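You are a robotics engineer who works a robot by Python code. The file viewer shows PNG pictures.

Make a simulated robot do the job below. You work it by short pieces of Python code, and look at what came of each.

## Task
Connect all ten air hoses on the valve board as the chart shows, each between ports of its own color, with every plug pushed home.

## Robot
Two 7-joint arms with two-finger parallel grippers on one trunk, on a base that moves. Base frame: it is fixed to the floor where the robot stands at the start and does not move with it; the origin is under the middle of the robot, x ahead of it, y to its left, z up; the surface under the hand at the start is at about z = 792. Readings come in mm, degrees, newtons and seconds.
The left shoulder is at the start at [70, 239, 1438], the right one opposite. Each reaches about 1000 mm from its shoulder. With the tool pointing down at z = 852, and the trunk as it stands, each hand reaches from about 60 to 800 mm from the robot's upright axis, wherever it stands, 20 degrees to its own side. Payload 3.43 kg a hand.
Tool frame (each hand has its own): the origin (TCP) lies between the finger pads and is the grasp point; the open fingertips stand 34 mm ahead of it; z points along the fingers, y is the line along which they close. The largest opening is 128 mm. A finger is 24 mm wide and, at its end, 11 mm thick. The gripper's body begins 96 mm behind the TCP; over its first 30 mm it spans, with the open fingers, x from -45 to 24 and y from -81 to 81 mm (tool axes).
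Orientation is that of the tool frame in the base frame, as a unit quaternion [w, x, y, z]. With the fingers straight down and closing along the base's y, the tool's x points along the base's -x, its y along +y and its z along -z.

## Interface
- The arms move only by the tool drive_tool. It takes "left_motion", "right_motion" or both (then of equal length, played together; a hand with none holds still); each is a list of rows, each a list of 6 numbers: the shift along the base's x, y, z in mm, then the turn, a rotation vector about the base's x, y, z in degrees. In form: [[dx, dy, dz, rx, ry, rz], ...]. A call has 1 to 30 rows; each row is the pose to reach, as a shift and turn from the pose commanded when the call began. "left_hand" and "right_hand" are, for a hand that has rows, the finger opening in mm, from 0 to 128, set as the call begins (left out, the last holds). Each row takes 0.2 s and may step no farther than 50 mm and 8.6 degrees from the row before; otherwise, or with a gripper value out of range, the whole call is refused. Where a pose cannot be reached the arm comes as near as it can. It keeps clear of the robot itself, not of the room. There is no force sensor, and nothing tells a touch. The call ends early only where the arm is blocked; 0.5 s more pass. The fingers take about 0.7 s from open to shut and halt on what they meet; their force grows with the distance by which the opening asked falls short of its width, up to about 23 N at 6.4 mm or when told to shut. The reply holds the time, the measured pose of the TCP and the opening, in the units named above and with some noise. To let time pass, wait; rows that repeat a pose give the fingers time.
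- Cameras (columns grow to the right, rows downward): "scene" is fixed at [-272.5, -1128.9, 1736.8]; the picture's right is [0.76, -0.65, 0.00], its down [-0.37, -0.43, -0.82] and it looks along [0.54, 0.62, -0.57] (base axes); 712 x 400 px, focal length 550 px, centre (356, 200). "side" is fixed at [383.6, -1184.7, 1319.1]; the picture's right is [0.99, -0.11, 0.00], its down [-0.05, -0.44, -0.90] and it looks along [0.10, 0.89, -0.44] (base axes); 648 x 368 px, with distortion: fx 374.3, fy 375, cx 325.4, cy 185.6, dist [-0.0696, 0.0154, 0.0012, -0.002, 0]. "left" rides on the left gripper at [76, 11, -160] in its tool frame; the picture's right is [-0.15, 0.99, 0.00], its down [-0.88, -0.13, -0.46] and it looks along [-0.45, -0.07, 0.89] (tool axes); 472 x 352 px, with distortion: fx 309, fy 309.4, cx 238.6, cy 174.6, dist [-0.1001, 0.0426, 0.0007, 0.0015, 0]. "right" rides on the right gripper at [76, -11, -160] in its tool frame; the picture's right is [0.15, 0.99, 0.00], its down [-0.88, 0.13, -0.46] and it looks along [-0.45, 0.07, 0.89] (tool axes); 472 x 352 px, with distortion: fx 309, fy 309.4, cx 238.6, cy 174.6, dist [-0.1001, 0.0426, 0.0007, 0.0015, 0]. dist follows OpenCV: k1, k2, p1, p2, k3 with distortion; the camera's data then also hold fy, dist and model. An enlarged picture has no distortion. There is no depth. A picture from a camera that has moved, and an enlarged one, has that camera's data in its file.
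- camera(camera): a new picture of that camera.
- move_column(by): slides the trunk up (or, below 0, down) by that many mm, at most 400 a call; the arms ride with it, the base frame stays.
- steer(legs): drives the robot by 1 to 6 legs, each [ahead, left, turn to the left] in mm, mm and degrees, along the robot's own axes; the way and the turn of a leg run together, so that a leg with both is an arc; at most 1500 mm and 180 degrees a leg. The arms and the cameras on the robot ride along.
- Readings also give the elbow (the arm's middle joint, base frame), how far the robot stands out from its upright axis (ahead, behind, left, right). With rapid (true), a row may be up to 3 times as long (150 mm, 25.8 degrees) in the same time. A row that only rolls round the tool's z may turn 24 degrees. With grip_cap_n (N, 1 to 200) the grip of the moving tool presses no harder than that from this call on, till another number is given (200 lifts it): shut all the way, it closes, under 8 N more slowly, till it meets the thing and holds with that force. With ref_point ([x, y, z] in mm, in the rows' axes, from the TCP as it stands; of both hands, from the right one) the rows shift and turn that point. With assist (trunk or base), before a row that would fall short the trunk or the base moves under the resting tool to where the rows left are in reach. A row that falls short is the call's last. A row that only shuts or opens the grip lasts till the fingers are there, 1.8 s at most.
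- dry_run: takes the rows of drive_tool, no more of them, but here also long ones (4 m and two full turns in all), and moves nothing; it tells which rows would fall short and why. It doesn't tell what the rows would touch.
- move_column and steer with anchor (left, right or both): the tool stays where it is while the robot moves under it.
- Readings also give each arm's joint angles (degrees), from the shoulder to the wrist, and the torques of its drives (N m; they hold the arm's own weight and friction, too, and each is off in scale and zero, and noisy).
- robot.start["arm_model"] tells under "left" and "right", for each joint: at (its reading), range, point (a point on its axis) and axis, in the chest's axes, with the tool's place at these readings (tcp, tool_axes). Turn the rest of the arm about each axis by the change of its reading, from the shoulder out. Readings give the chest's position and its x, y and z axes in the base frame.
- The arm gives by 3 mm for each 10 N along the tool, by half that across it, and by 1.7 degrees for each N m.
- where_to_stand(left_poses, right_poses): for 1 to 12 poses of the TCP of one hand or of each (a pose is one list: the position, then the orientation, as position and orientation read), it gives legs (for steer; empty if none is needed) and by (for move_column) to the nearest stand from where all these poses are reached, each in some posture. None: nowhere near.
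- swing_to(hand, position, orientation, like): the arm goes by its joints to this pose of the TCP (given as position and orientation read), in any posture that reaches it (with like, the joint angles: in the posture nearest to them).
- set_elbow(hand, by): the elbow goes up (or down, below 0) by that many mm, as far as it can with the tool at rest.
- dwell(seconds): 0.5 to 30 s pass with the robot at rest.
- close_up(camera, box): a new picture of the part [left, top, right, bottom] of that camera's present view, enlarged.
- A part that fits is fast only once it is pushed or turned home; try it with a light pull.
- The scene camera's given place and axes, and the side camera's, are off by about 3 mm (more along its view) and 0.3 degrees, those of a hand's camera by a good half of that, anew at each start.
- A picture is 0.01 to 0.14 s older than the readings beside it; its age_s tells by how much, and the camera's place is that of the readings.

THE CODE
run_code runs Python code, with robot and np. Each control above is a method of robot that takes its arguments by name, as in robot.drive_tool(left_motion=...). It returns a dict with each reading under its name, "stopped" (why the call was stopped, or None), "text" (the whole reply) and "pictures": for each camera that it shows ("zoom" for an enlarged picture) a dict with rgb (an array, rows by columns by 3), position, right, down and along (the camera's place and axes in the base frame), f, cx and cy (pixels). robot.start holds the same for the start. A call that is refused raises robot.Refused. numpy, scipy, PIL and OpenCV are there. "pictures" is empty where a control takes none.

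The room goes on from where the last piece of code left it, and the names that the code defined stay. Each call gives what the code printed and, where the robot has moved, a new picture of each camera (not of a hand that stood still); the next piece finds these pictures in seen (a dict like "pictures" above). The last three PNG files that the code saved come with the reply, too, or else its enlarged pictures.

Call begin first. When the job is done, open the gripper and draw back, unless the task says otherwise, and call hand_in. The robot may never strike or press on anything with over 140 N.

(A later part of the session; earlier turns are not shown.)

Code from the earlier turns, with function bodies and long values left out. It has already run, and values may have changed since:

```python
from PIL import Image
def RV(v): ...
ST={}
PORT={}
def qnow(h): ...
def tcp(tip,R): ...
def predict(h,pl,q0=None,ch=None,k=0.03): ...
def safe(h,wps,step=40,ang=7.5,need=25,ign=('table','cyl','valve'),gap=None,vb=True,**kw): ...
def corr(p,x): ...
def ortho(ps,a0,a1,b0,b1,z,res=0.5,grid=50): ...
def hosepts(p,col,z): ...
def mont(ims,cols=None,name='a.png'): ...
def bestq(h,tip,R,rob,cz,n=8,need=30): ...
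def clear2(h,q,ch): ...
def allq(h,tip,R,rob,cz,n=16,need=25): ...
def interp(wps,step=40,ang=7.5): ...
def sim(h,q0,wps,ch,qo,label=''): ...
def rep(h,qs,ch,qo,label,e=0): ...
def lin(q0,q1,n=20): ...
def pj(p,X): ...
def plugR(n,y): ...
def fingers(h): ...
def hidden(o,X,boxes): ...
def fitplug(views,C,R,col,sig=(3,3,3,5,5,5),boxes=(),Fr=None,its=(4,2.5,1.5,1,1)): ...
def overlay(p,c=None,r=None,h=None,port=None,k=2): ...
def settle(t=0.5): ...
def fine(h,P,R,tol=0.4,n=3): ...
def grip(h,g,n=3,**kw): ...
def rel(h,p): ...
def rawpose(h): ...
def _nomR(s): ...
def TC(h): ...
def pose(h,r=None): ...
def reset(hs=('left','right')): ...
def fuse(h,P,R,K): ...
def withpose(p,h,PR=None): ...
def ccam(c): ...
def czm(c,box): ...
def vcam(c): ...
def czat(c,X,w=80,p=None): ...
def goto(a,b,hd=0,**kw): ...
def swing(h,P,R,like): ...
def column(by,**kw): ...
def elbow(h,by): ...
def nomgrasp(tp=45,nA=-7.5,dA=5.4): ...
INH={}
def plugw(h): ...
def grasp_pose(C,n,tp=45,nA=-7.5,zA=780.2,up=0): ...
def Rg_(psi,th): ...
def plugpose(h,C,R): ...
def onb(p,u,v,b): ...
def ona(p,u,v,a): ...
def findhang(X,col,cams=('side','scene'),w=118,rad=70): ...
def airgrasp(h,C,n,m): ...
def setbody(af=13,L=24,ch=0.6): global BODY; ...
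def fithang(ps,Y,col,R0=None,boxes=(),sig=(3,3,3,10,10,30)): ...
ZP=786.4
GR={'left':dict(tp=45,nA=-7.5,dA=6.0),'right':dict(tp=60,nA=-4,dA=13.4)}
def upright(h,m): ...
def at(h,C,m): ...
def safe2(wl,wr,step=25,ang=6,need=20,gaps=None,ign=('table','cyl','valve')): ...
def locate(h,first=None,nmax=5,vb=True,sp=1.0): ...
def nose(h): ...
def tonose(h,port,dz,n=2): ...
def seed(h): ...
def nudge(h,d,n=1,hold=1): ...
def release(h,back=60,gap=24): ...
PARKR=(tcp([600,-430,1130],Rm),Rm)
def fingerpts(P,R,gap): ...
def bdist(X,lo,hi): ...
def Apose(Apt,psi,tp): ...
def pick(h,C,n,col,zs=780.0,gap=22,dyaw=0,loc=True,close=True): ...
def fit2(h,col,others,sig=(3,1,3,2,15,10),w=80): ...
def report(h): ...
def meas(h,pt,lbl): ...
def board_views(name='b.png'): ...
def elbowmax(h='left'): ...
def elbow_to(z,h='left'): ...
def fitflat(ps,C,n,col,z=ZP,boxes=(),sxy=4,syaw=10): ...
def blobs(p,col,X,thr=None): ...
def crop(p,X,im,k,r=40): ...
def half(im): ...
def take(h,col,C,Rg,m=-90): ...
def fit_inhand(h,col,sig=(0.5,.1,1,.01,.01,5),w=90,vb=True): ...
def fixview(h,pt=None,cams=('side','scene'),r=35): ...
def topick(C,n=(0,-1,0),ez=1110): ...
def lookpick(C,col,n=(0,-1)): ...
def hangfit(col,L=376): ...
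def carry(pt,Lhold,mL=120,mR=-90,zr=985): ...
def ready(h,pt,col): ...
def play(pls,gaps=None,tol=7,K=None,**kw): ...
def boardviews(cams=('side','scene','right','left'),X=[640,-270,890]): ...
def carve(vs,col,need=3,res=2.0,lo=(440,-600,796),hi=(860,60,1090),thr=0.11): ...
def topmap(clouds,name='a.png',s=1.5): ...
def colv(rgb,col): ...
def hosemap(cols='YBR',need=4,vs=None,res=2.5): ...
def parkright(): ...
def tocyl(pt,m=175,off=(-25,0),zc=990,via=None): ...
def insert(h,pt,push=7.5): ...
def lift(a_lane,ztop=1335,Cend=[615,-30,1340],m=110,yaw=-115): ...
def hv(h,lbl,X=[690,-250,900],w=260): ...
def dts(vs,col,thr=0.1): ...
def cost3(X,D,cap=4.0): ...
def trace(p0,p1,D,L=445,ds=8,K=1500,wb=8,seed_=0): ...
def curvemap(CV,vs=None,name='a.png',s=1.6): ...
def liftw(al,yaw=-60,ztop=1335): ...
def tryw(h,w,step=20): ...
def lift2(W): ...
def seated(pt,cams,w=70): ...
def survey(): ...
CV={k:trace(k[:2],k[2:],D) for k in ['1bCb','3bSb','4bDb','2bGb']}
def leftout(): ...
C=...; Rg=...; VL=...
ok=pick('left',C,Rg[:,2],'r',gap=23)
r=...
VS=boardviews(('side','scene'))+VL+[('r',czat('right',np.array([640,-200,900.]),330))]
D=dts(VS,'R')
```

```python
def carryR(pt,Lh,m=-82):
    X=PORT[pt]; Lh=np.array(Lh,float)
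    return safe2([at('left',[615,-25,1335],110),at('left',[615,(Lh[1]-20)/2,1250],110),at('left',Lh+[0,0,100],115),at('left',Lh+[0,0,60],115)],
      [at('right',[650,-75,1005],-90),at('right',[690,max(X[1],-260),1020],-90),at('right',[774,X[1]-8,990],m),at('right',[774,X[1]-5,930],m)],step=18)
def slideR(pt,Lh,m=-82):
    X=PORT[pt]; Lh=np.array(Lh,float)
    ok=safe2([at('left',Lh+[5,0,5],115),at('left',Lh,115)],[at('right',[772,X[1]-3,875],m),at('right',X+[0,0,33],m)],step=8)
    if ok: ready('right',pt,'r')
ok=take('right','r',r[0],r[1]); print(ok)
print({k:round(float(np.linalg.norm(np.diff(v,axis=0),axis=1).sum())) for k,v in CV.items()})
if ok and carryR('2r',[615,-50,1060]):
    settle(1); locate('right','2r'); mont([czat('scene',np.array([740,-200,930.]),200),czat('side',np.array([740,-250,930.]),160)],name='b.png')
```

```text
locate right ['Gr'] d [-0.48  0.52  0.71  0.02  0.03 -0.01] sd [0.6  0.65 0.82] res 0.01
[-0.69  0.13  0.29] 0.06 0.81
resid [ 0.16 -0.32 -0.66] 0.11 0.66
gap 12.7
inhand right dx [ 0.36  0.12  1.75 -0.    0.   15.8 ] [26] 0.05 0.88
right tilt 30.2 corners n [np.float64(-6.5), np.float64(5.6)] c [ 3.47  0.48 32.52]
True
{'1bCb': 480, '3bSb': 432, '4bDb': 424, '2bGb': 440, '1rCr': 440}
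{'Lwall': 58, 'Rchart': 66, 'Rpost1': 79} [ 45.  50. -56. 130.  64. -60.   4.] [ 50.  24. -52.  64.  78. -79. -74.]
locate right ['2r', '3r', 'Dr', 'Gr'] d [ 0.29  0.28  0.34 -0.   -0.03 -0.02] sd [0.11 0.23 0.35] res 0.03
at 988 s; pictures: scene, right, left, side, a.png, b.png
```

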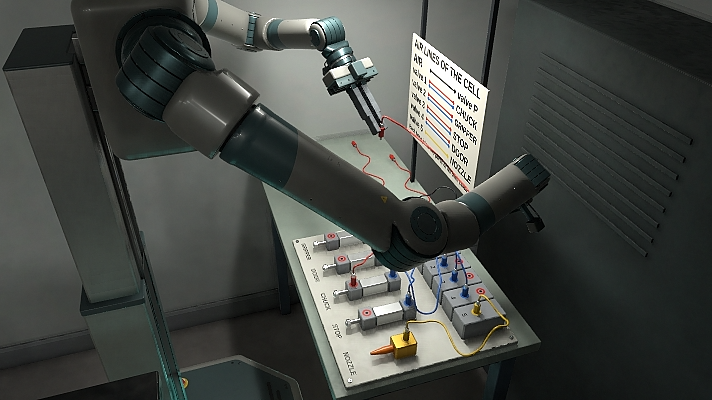

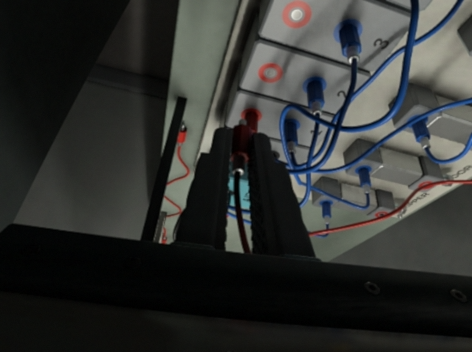

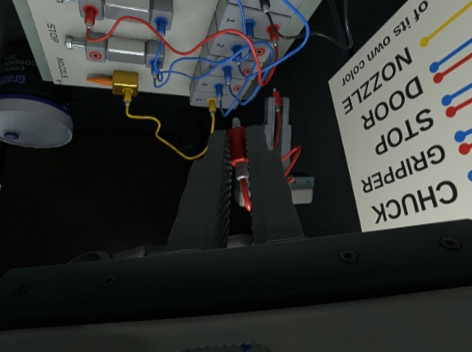

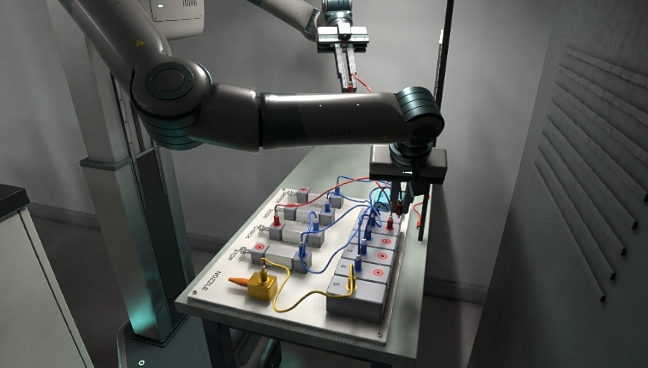

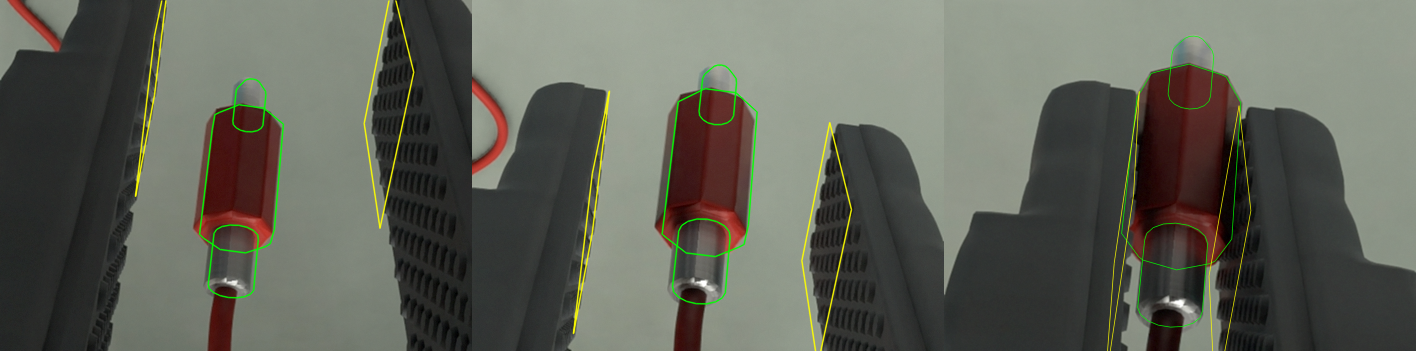

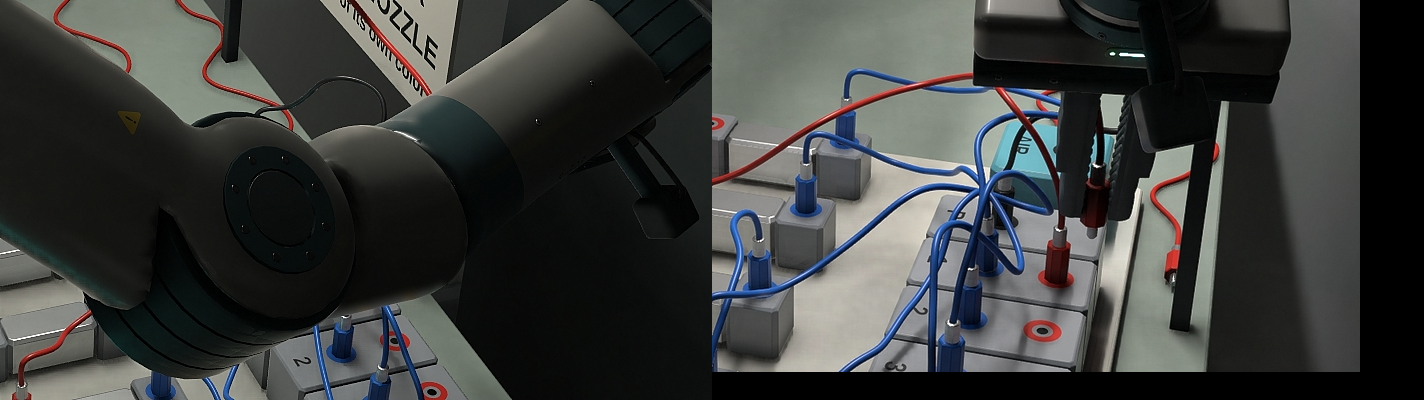

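```python
slideR('2r',[615,-50,1060])
```

```text
{'Lwall': 74, 'Rchart': 79} [ 39.  49. -58. 126.  59. -54.  -1.] [ 45.  23. -52.  62.  77. -75. -77.]
locate right ['2r', '3r', 'Dr'] d [ 0.05  0.16  0.18 -0.   -0.01  0.17] sd [0.09 0.26 0.33] res 0.07
inhand right dx [ 0.08  0.07 -0.02 -0.    0.    1.16] [26] 0.02 0.92
right tilt 30.2 corners n [np.float64(-6.5), np.float64(5.6)] c [ 3.53  0.43 32.46]
[ 0.39 -0.7  12.51]
at 991 s; pictures: scene, right, left, side, a.png
```

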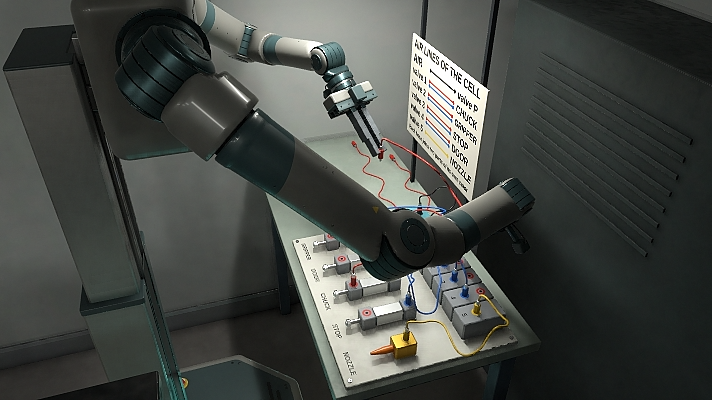

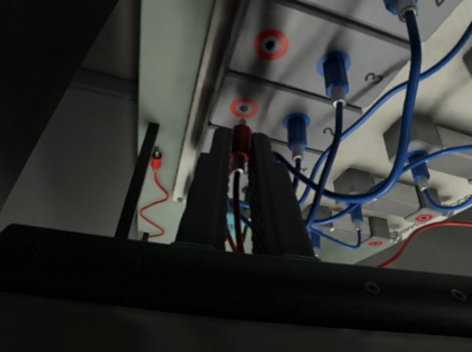

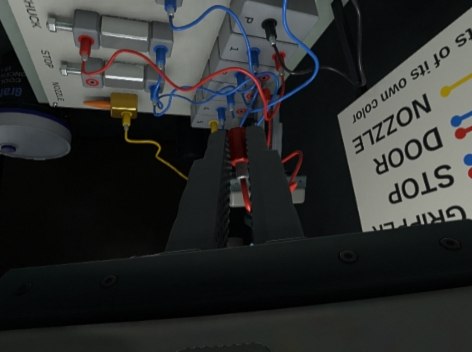

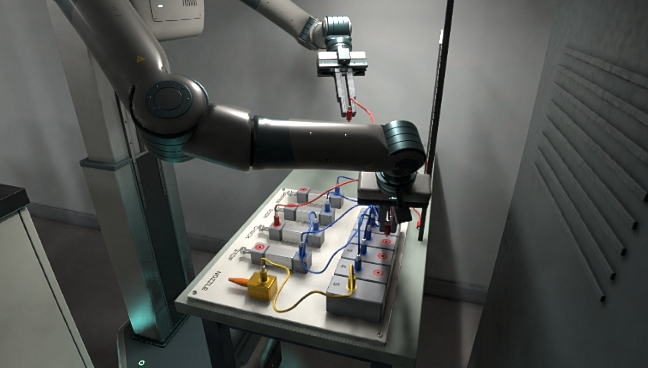

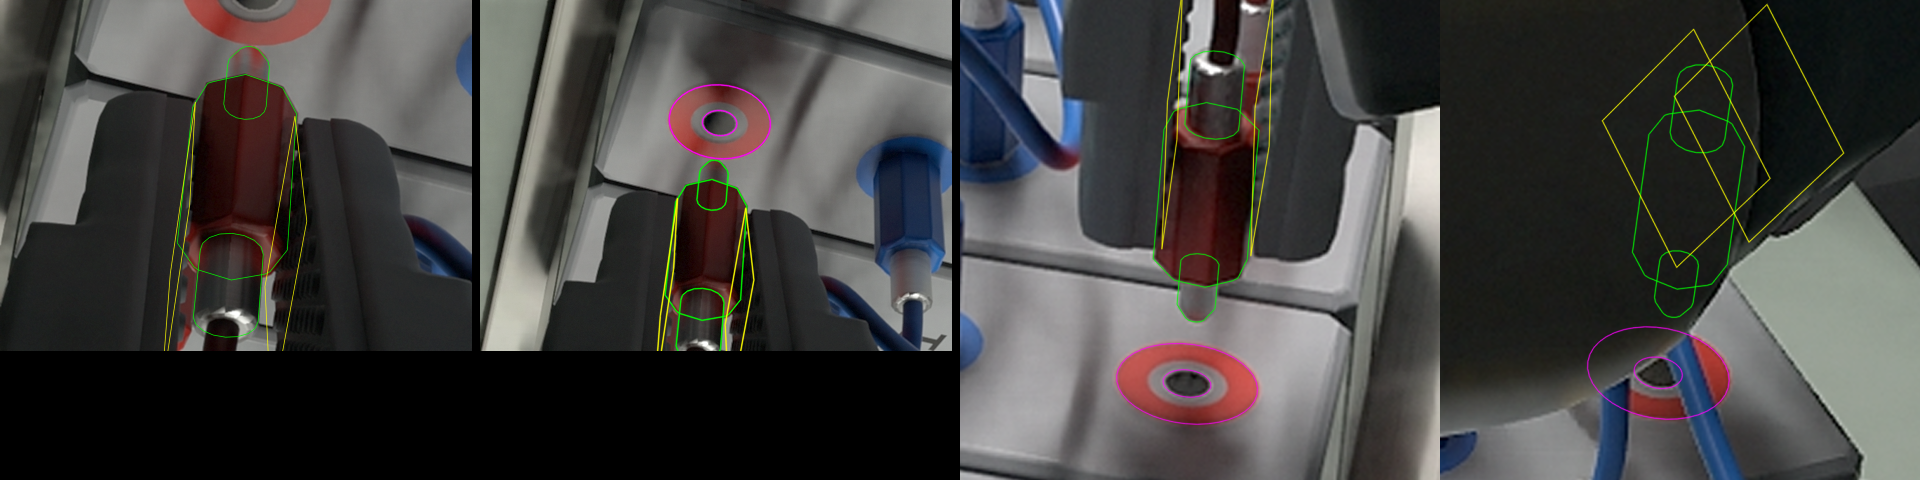

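```python
r=insert('right','2r'); print(r)
if r: release('right',110,gap=20)
```

```text
locate right ['2r', '3r', 'Dr'] d [-0.2   0.29 -0.01  0.    0.    0.01] sd [0.08 0.26 0.31] res 0.02
above [-0.21  0.29  3.99]
in cmd -4.0 nose [-0.21  0.51 -3.32] dtq [-1.4 -0.  -1.1 -2.  -0.7 -0.2 -0. ]
push cmd -16.5 nose [ 0.05  0.13 -9.73] dtq [-5.6  0.1 -3.5 -4.7 -2.1  0.5 -0.1]
pull cmd -6.3 nose [-0.33  0.88 -9.77] dtq [ 5.4 -1.   1.8  1.2  1.  -0.2 -0. ]
True
at 1004 s; pictures: scene, right, side, i.png
```

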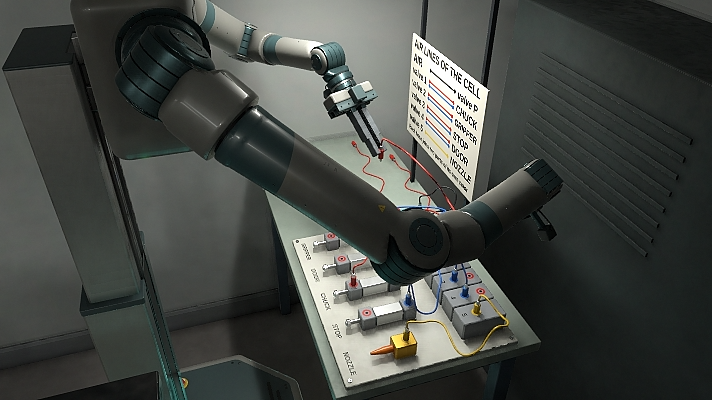

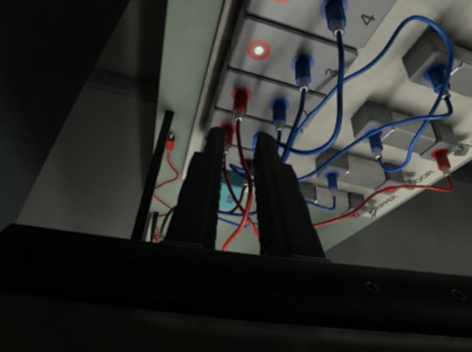

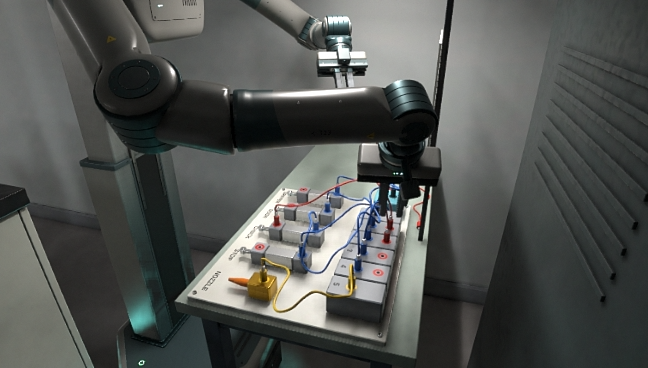

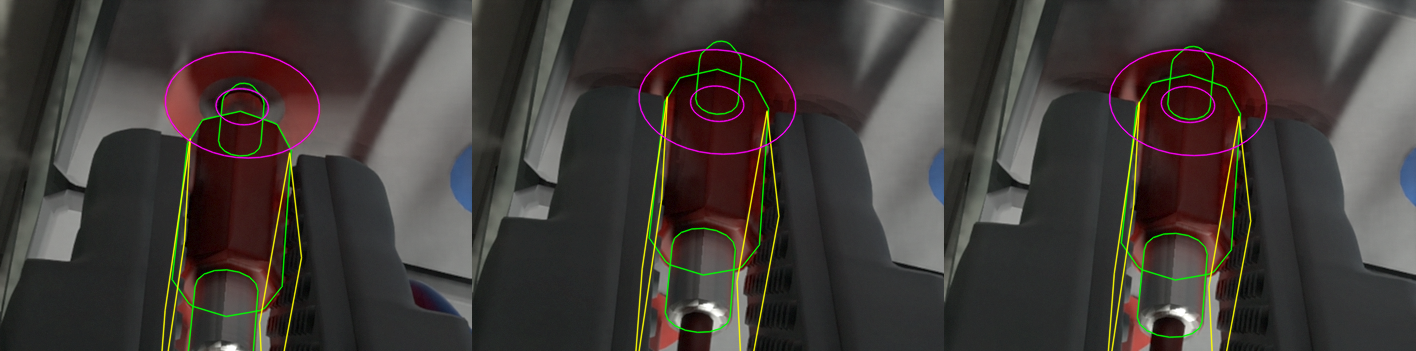

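```python
X=PORT['Gr']
if parkright():
    if safe('left',[at('left',[545,-65,1000],135),at('left',[497,-52,925],155)],step=18):
        settle(1); mont([czat('side',np.array([620,-150,930.]),220),czat('right',np.array([620,-150,900.]),220)],name='b.png')
```

```text
left pred [ -1.  34. -56. 134. -11. -69.  42.] got [ -2.  34. -54. 134. -11. -68.  41.] {'wall': 82, 'cyl': 93} el [ 162.  326. 1072.]
at 1012 s; pictures: scene, right, left, side, b.png
```

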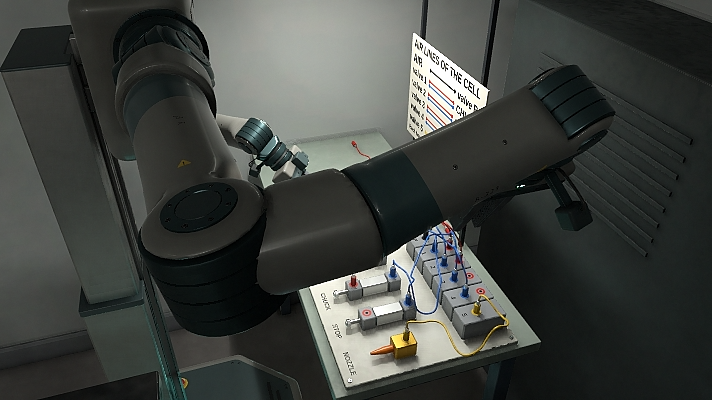

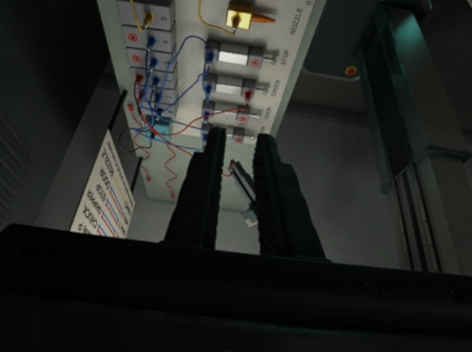

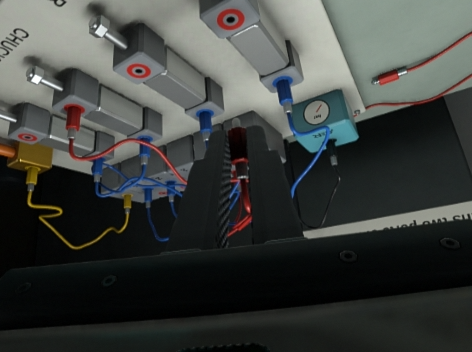

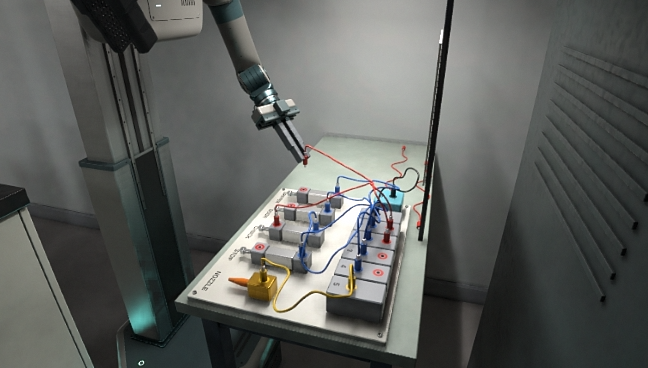

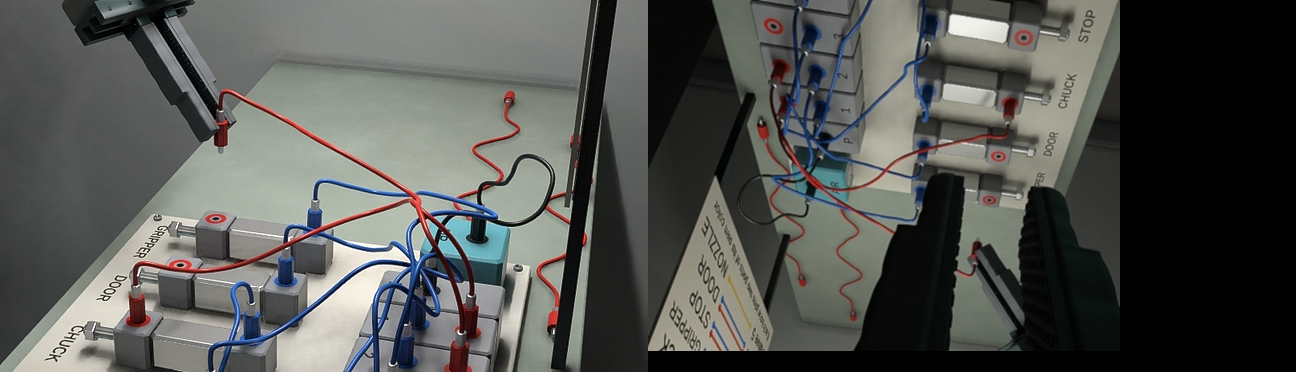

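```python
if safe('left',[at('left',X+[3,-2,62],160),at('left',X+[0,0,34],160)],step=10):
    ready('left','Gr','r'); mont([czat('side',np.array([620,-150,900.]),220)],name='b.png')
```

```text
left pred [ -8.  32. -53. 125. -20. -60.  47.] got [ -8.  32. -54. 125. -20. -60.  48.] {'table': 78, 'cyl': 29} el [ 126.  318. 1066.]
locate left ['Gr', 'Dr'] d [-0.01  0.79 -0.49  0.    0.    0.01] sd [0.35 0.15 0.23] res 0.01
inhand left dx [ 0.04 -0.03 -0.03  0.    0.   -0.46] [21] 0.05 1.0
left tilt 45.0 corners n [np.float64(-8.6), np.float64(8.4)] c [-1.5  -0.71 35.6 ]
[-0.11  1.27 13.19]
at 1015 s; pictures: scene, left, side, a.png, b.png
```

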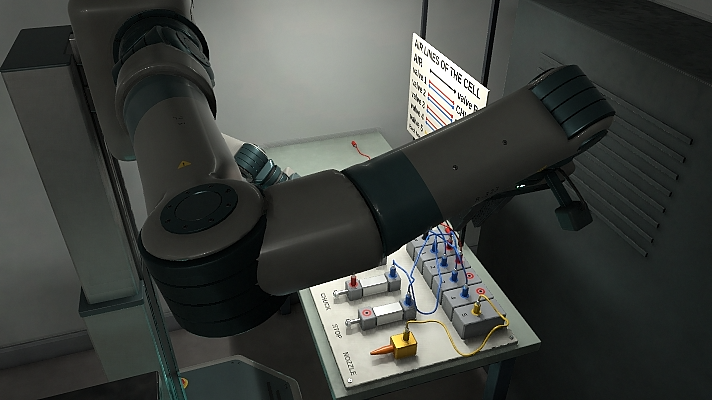

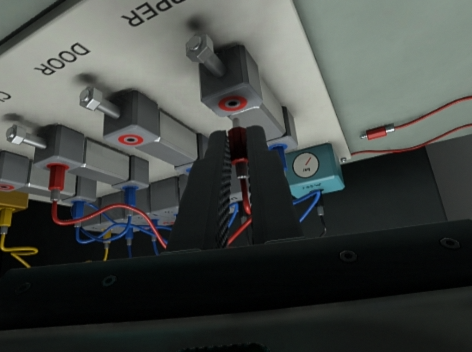

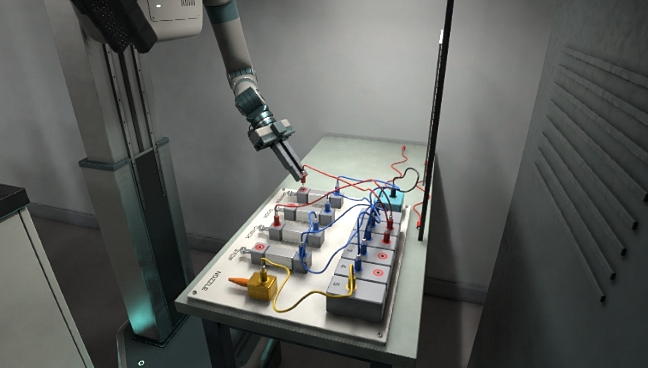

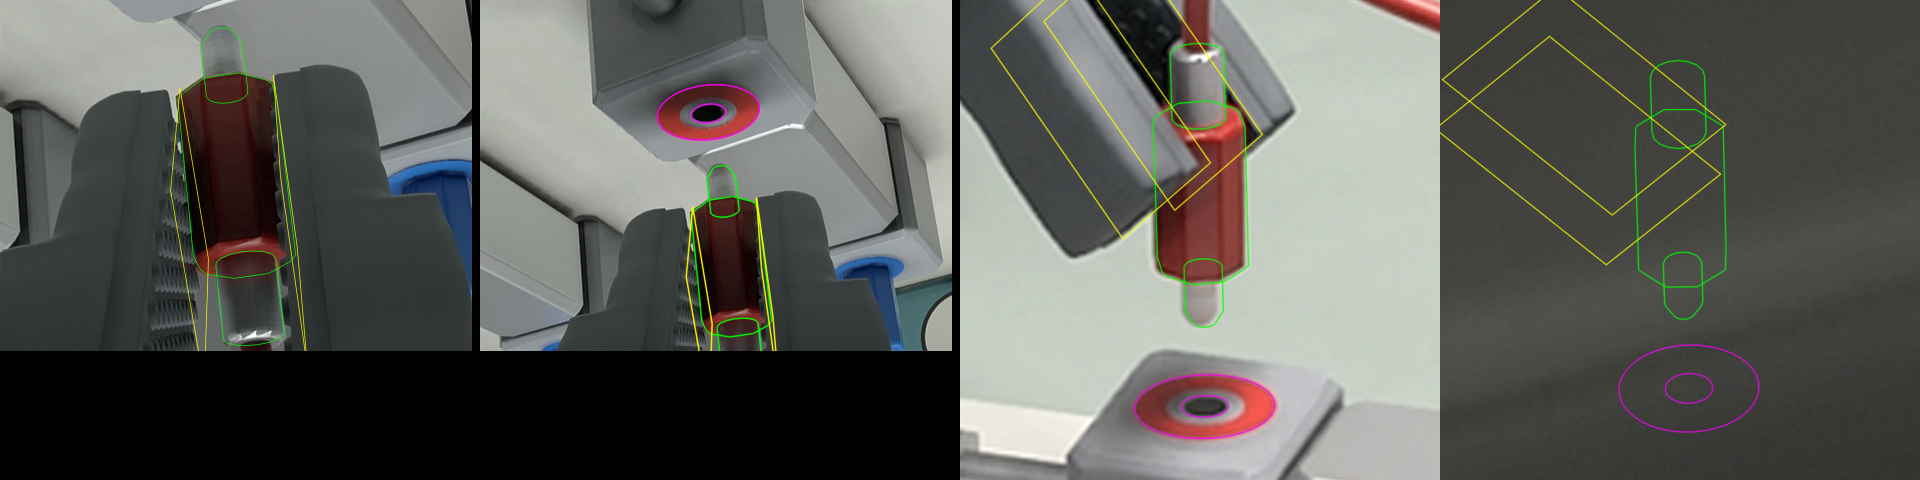

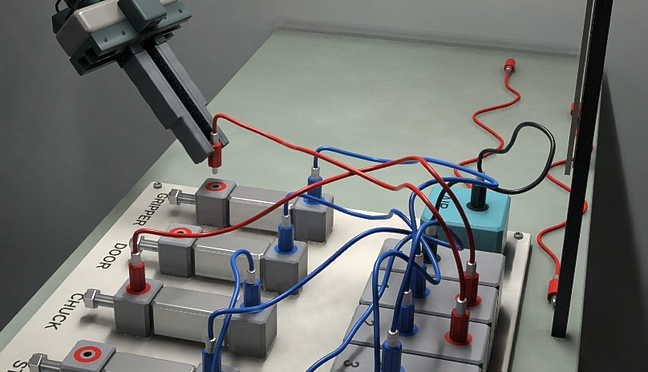

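```python
r=insert('left','Gr'); print(r)
if r: release('left',90)
```

```text
locate left ['Gr', 'Dr'] d [-0.23 -0.08 -0.01 -0.02  0.    0.  ] sd [0.35 0.15 0.22] res 0.01
above [-0.23 -0.1   4.  ]
in cmd -4.0 nose [ 0.86 -0.29 -2.51] dtq [-1.  -1.7 -2.8 -2.3  0.5 -0.2  0.1]
push cmd -16.5 nose [ 0.83 -0.18 -9.26] dtq [-5.1  1.3 -2.9 -7.1  1.8 -1.6 -0. ]
pull cmd -6.3 nose [ 1.15 -0.51 -9.84] dtq [ 0.9 -2.7 -0.9  3.4 -0.7  0.4  0. ]
True
at 1028 s; pictures: scene, left, side, i.png
```

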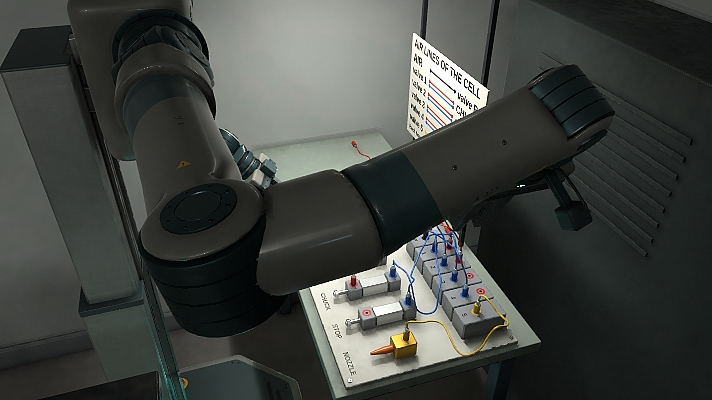

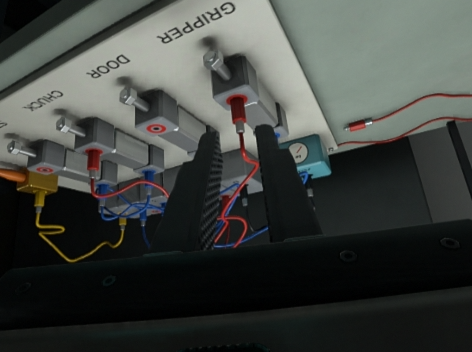

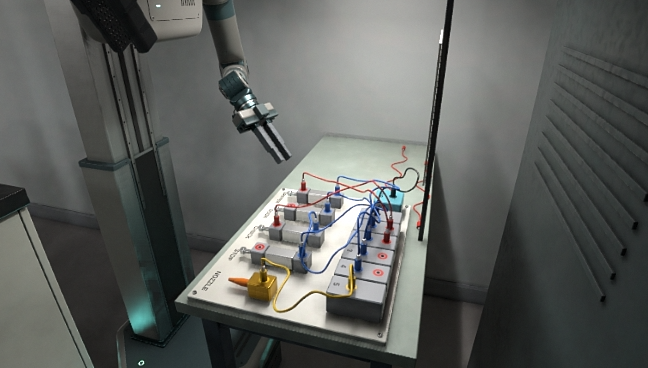

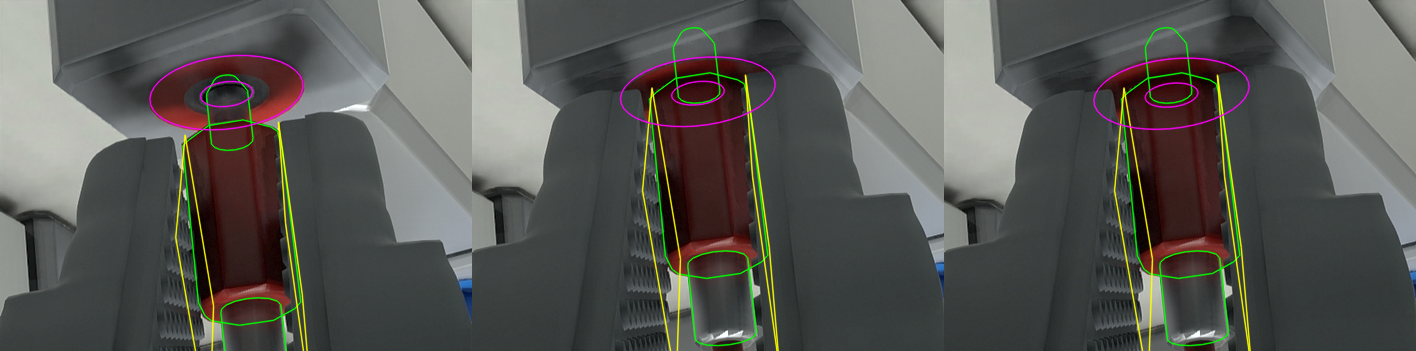

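```python
R=Rg_(135,-38)
if safe('left',[(tcp([500,-70,990],R),R),(tcp([570,-80,1030],R),R)],vb=False):
    VL=hv('left','l1',[660,-220,890],400)
    if topick([700,70]):
        safe('right',[PARKR],gap=60)
        settle(1); locate('left',nmax=3); X=np.array([722,57,ZP]); z=czat('left',X,130)
        C,Rg,info=fitflat([z],X,(0,-1),'r',boxes=fingers('left')); print(C,Rg[:,2],info['med'],info['inl']); Image.fromarray(overlay(z,C,Rg,'left',k=1)).save('b.png')
        for dy in [0,8,12,16]:
            n=RV([0,0,dy])@Rg[:,2]; print(dy,end=' '); tryw('left',[grasp_pose(C,n,45,-8,780.3,22),grasp_pose(C,n,45,-8,780.3,0)])
```

```text
left pred [  45.   28.  -45.   98.   78. -106.  105.] got [ 50.  31. -54.  98.  82. -99. 106.] {'chart': 63} el [ 462.  309. 1214.]
elbow 345 [ 440.  257. 1151.] [  40.   22.  -35.   98.   71. -114.  103.]
left pred [ 27.  27. -24.  66.  79. -81.  93.] got [ 28.  27. -24.  66.  79. -80.  93.] {'chart': 31, 'post2': 37, 'table': 81, 'valve': 73} el [ 366.  292. 1112.]
right pred [ 40.  64. -38. 112.  99. -82. -52.] got [ 40.  64. -38. 112.  99. -83. -52.] {} el [ 312. -743. 1300.]
no rings
[723.8   54.81 786.4 ] [ 0.01 -1.   -0.  ] 0.04 0.94
0 {'chart': 10, 'post2': 16, 'table': 5, 'valve': 51} 0.0 [ 29.  20. -27.  43.  79. -79.  79.] [ 33.  26. -25.  62.  79. -74.  90.] [ 33.  20. -27.  43.  79. -74.  79.]
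8 {'chart': 26, 'post2': 35, 'table': 5, 'valve': 51} 0.0 [ 27.  22. -25.  53.  77. -77.  89.] [ 28.  26. -24.  64.  78. -69.  93.] [ 28.  22. -25.  53.  78. -69.  89.]
12 {'chart': 31, 'post2': 39, 'table': 5, 'valve': 51} 0.0 [ 25.  22. -24.  57.  76. -77.  93.] [ 27.  26. -23.  65.  78. -67.  97.] [ 25.  22. -24.  57.  77. -67.  93.]
16 {'chart': 33, 'post2': 42, 'table': 5, 'valve': 51} 0.0 [ 22.  23. -24.  61.  74. -76.  96.] [ 26.  26. -22.  66.  78. -64. 102.] [ 23.  23. -23.  61.  75. -64.  98.]
at 1041 s; pictures: scene, right, left, side, b.png
```

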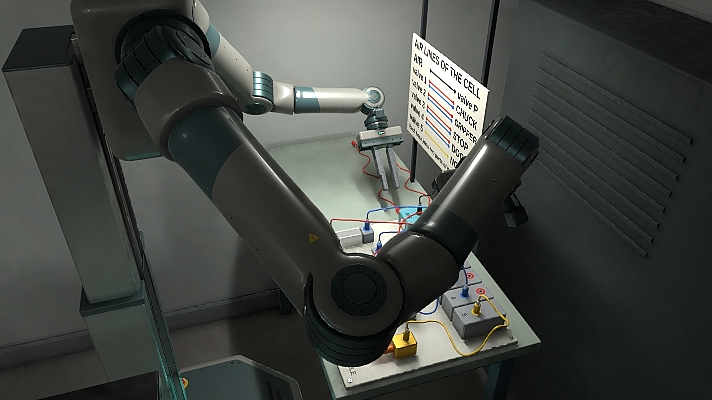

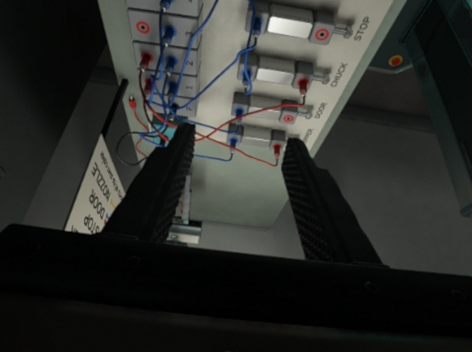

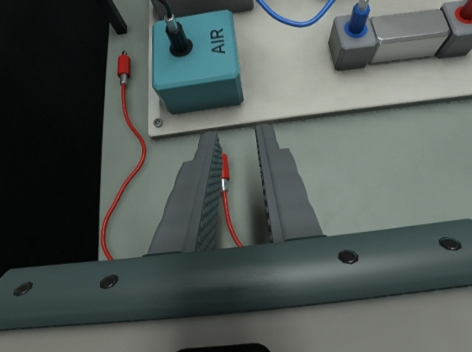

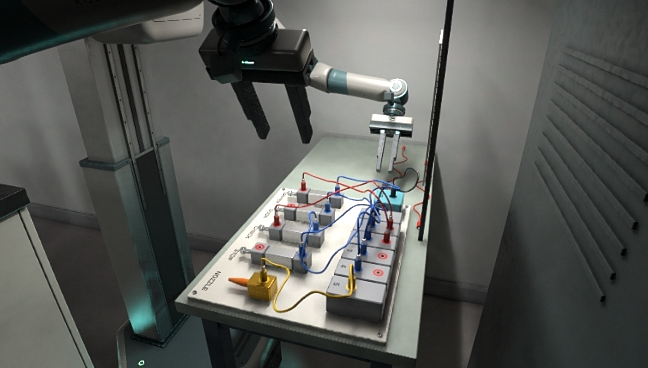

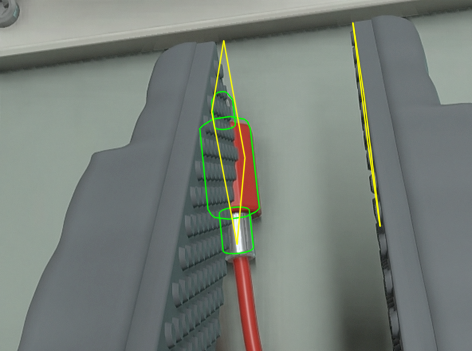

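```python
ok=pick('left',C,Rg[:,2],'r',gap=26,dyaw=10); print(ok); report('left')
W=liftw(700,-78); R1=Rg_(125,-22); tryw('left',W+[(plugpose('left',[580,-10,1325],R1),R1),at('left',[615,-30,1340],110)]);
```

```text
no rings
[723.02  55.8  786.4 ] [ 0.02 -1.   -0.  ] 0.04 0.98 [115]
resid [-0.33  0.96  0.  ] 0.12 1.0
gap 12.0
inhand left dx [ 0.41 -0.05  2.56  0.    0.   -1.46] [22] 0.08 1.0
True
left tilt 45.0 corners n [np.float64(-10.6), np.float64(6.4)] c [ 0.07 -0.73 36.87]
{'wall': 65, 'chart': 37, 'post2': 43, 'table': 20, 'valve': 54, 'lamp': 33} 0.0 [  22.   23.  -58.   60.   76. -107.    4.] [ 86.  52. -21. 131. 121. -70. 147.] [ 73.  52. -50. 128.  95. -72.   4.]
at 1047 s; pictures: scene, left, side, a.png
```

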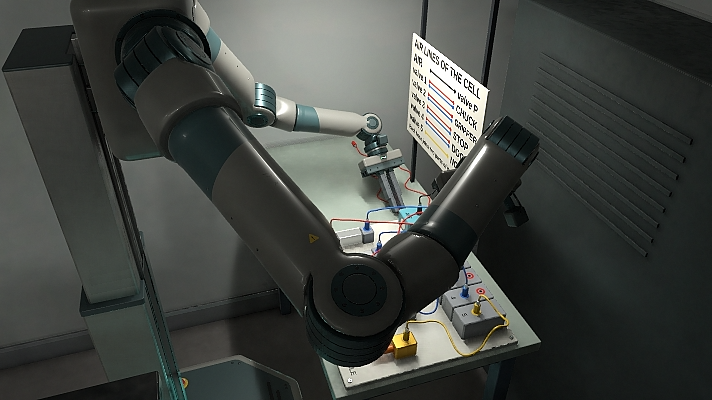

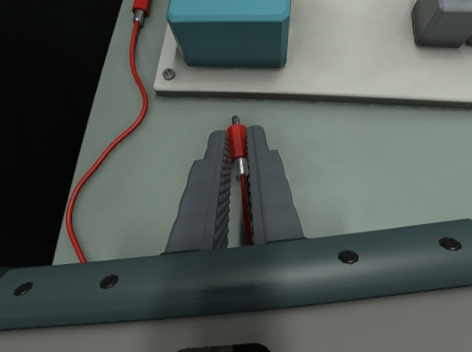

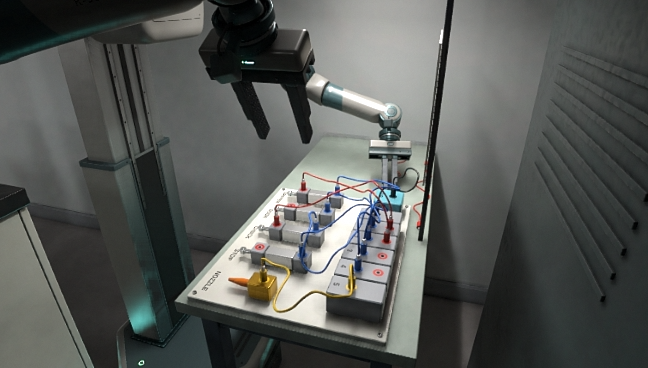

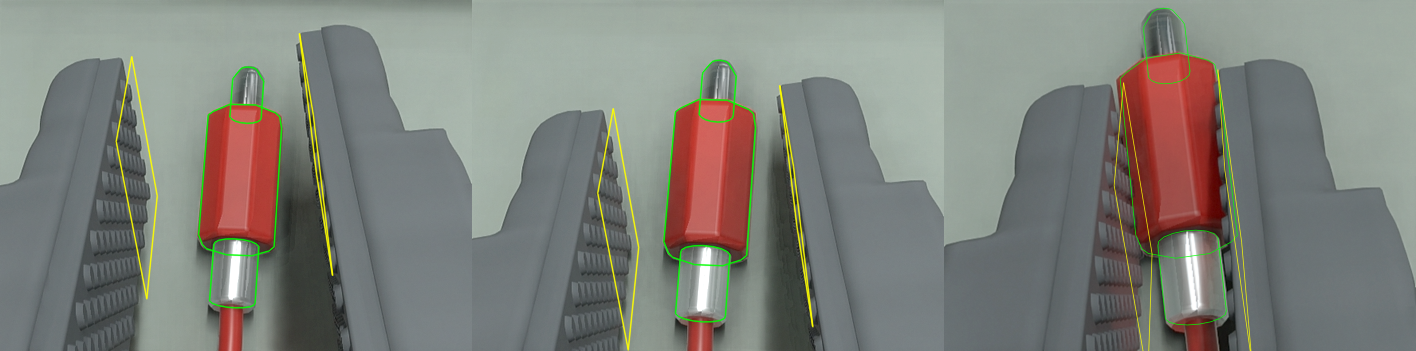

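```python
def regrip(col,nA=-7.3,gap=26):
    C0,R0=plugw('left'); nn=R0[:,2]*[1,1,0]; nn/=np.linalg.norm(nn)
    grip('left',gap,4); settle(1)
    z=czat('left',C0,120); C2,Rg2,info=fitflat([z],np.r_[C0[:2],ZP],RV([0,0,-4])@nn,col,ZP,fingers('left'),sxy=4); i0=overlay(z,C2,Rg2,'left',k=1); print(C2,Rg2[:,2],info['med'],info['inl'])
    P2,_=grasp_pose(C2,nn,45,nA,780.3,0); d=P2-pose('left')[0]; d[2]=0; print(d.round(2))
    if info['inl']>0.5 and np.linalg.norm(d)<10:
        nudge('left',d+[0,0,1.5],2); nudge('left',[0,0,-1.5],1); settle(); grip('left',0); settle(); print(ST['left_finger_gap'])
        INH['left']=nomgrasp(**GR['left']); i1=half(fit_inhand('left',col)); report('left'); mont([i0,i1])
    else: mont([i0])
regrip('r')
```

```text
[723.6   54.07 786.4 ] [ 0.15 -0.99  0.  ] 0.04 1.0
[ 1.05 -3.38  0.  ]
12.1
inhand left dx [-0.11 -0.02 -1.21  0.    0.   -1.08] [21] 0.05 1.0
left tilt 45.0 corners n [np.float64(-6.8), np.float64(10.2)] c [-2.96 -0.7  34.57]
at 1052 s; pictures: scene, left, side, a.png
```

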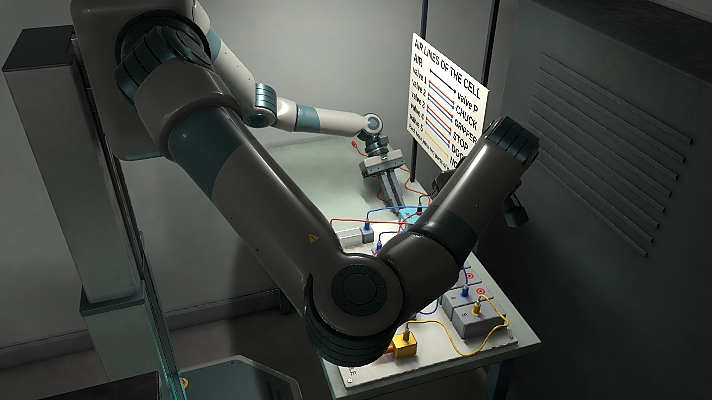

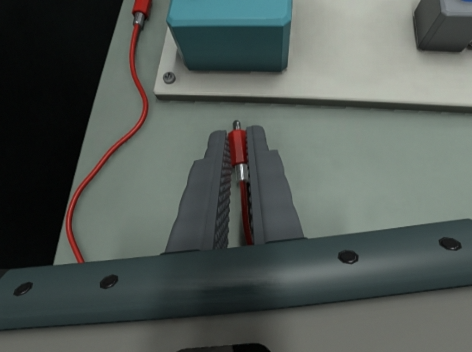

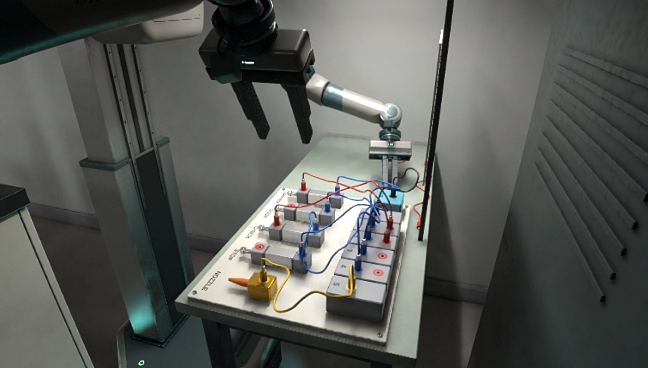

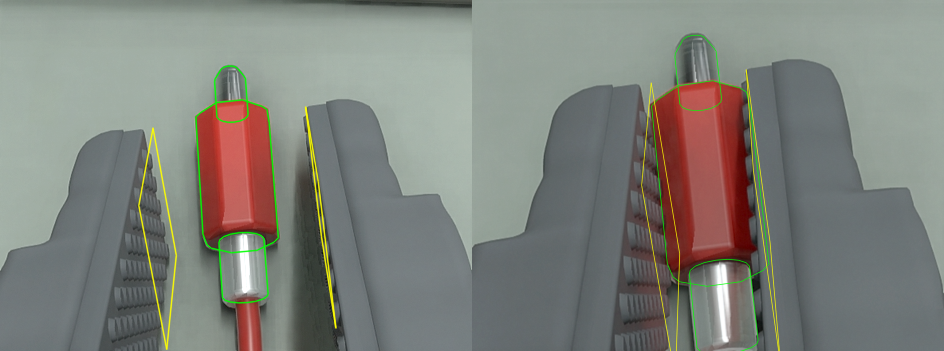

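```python
W=liftw(700,-78)
if safe('left',W[:3],step=18,need=18) and lift2(W[3:]):
    settle(3); r=hangfit('r')
locate('right',vb=False)
VS=boardviews(('side','scene'))+VL+[('r',czat('right',np.array([640,-200,900.]),330))]
D=dts(VS,'R'); CV['1rCr']=trace('1r','Cr',D,L=435); CV['2rGr']=trace('2r','Gr',D,L=435)
curvemap({k:v for k,v in CV.items() if k!='1bCb'},[VS[0],VS[4],VS[5]])
```

```text
left pred [ 39.  43. -23. 104.  89. -87. 140.] got [ 36.  39. -16. 104.  86. -92. 140.] {'wall': 102, 'chart': 36, 'post2': 44, 'table': 20, 'cyl': 118, 'valve': 50} el [ 383.  371. 1188.]
left pred [  63.   46.  -34.  108.  121. -102.  133.] got [  63.   47.  -35.  109.  122. -101.  133.] {'wall': 90, 'chart': 64, 'post2': 65, 'lamp': 94} el [ 446.  408. 1324.]
left pred [ 77.  54. -57. 129.  96. -68.   4.] got [ 70.  50. -46. 128.  94. -75.   4.] {'wall': 53, 'post2': 118, 'lamp': 35} el [ 439.  424. 1359.]
[649.18 -49.3  966.3 ] [-0.05 -0.06 -1.  ] 0.07 0.93 0.34
at 1074 s; pictures: scene, left, side, b.png, a.png, v.png
```

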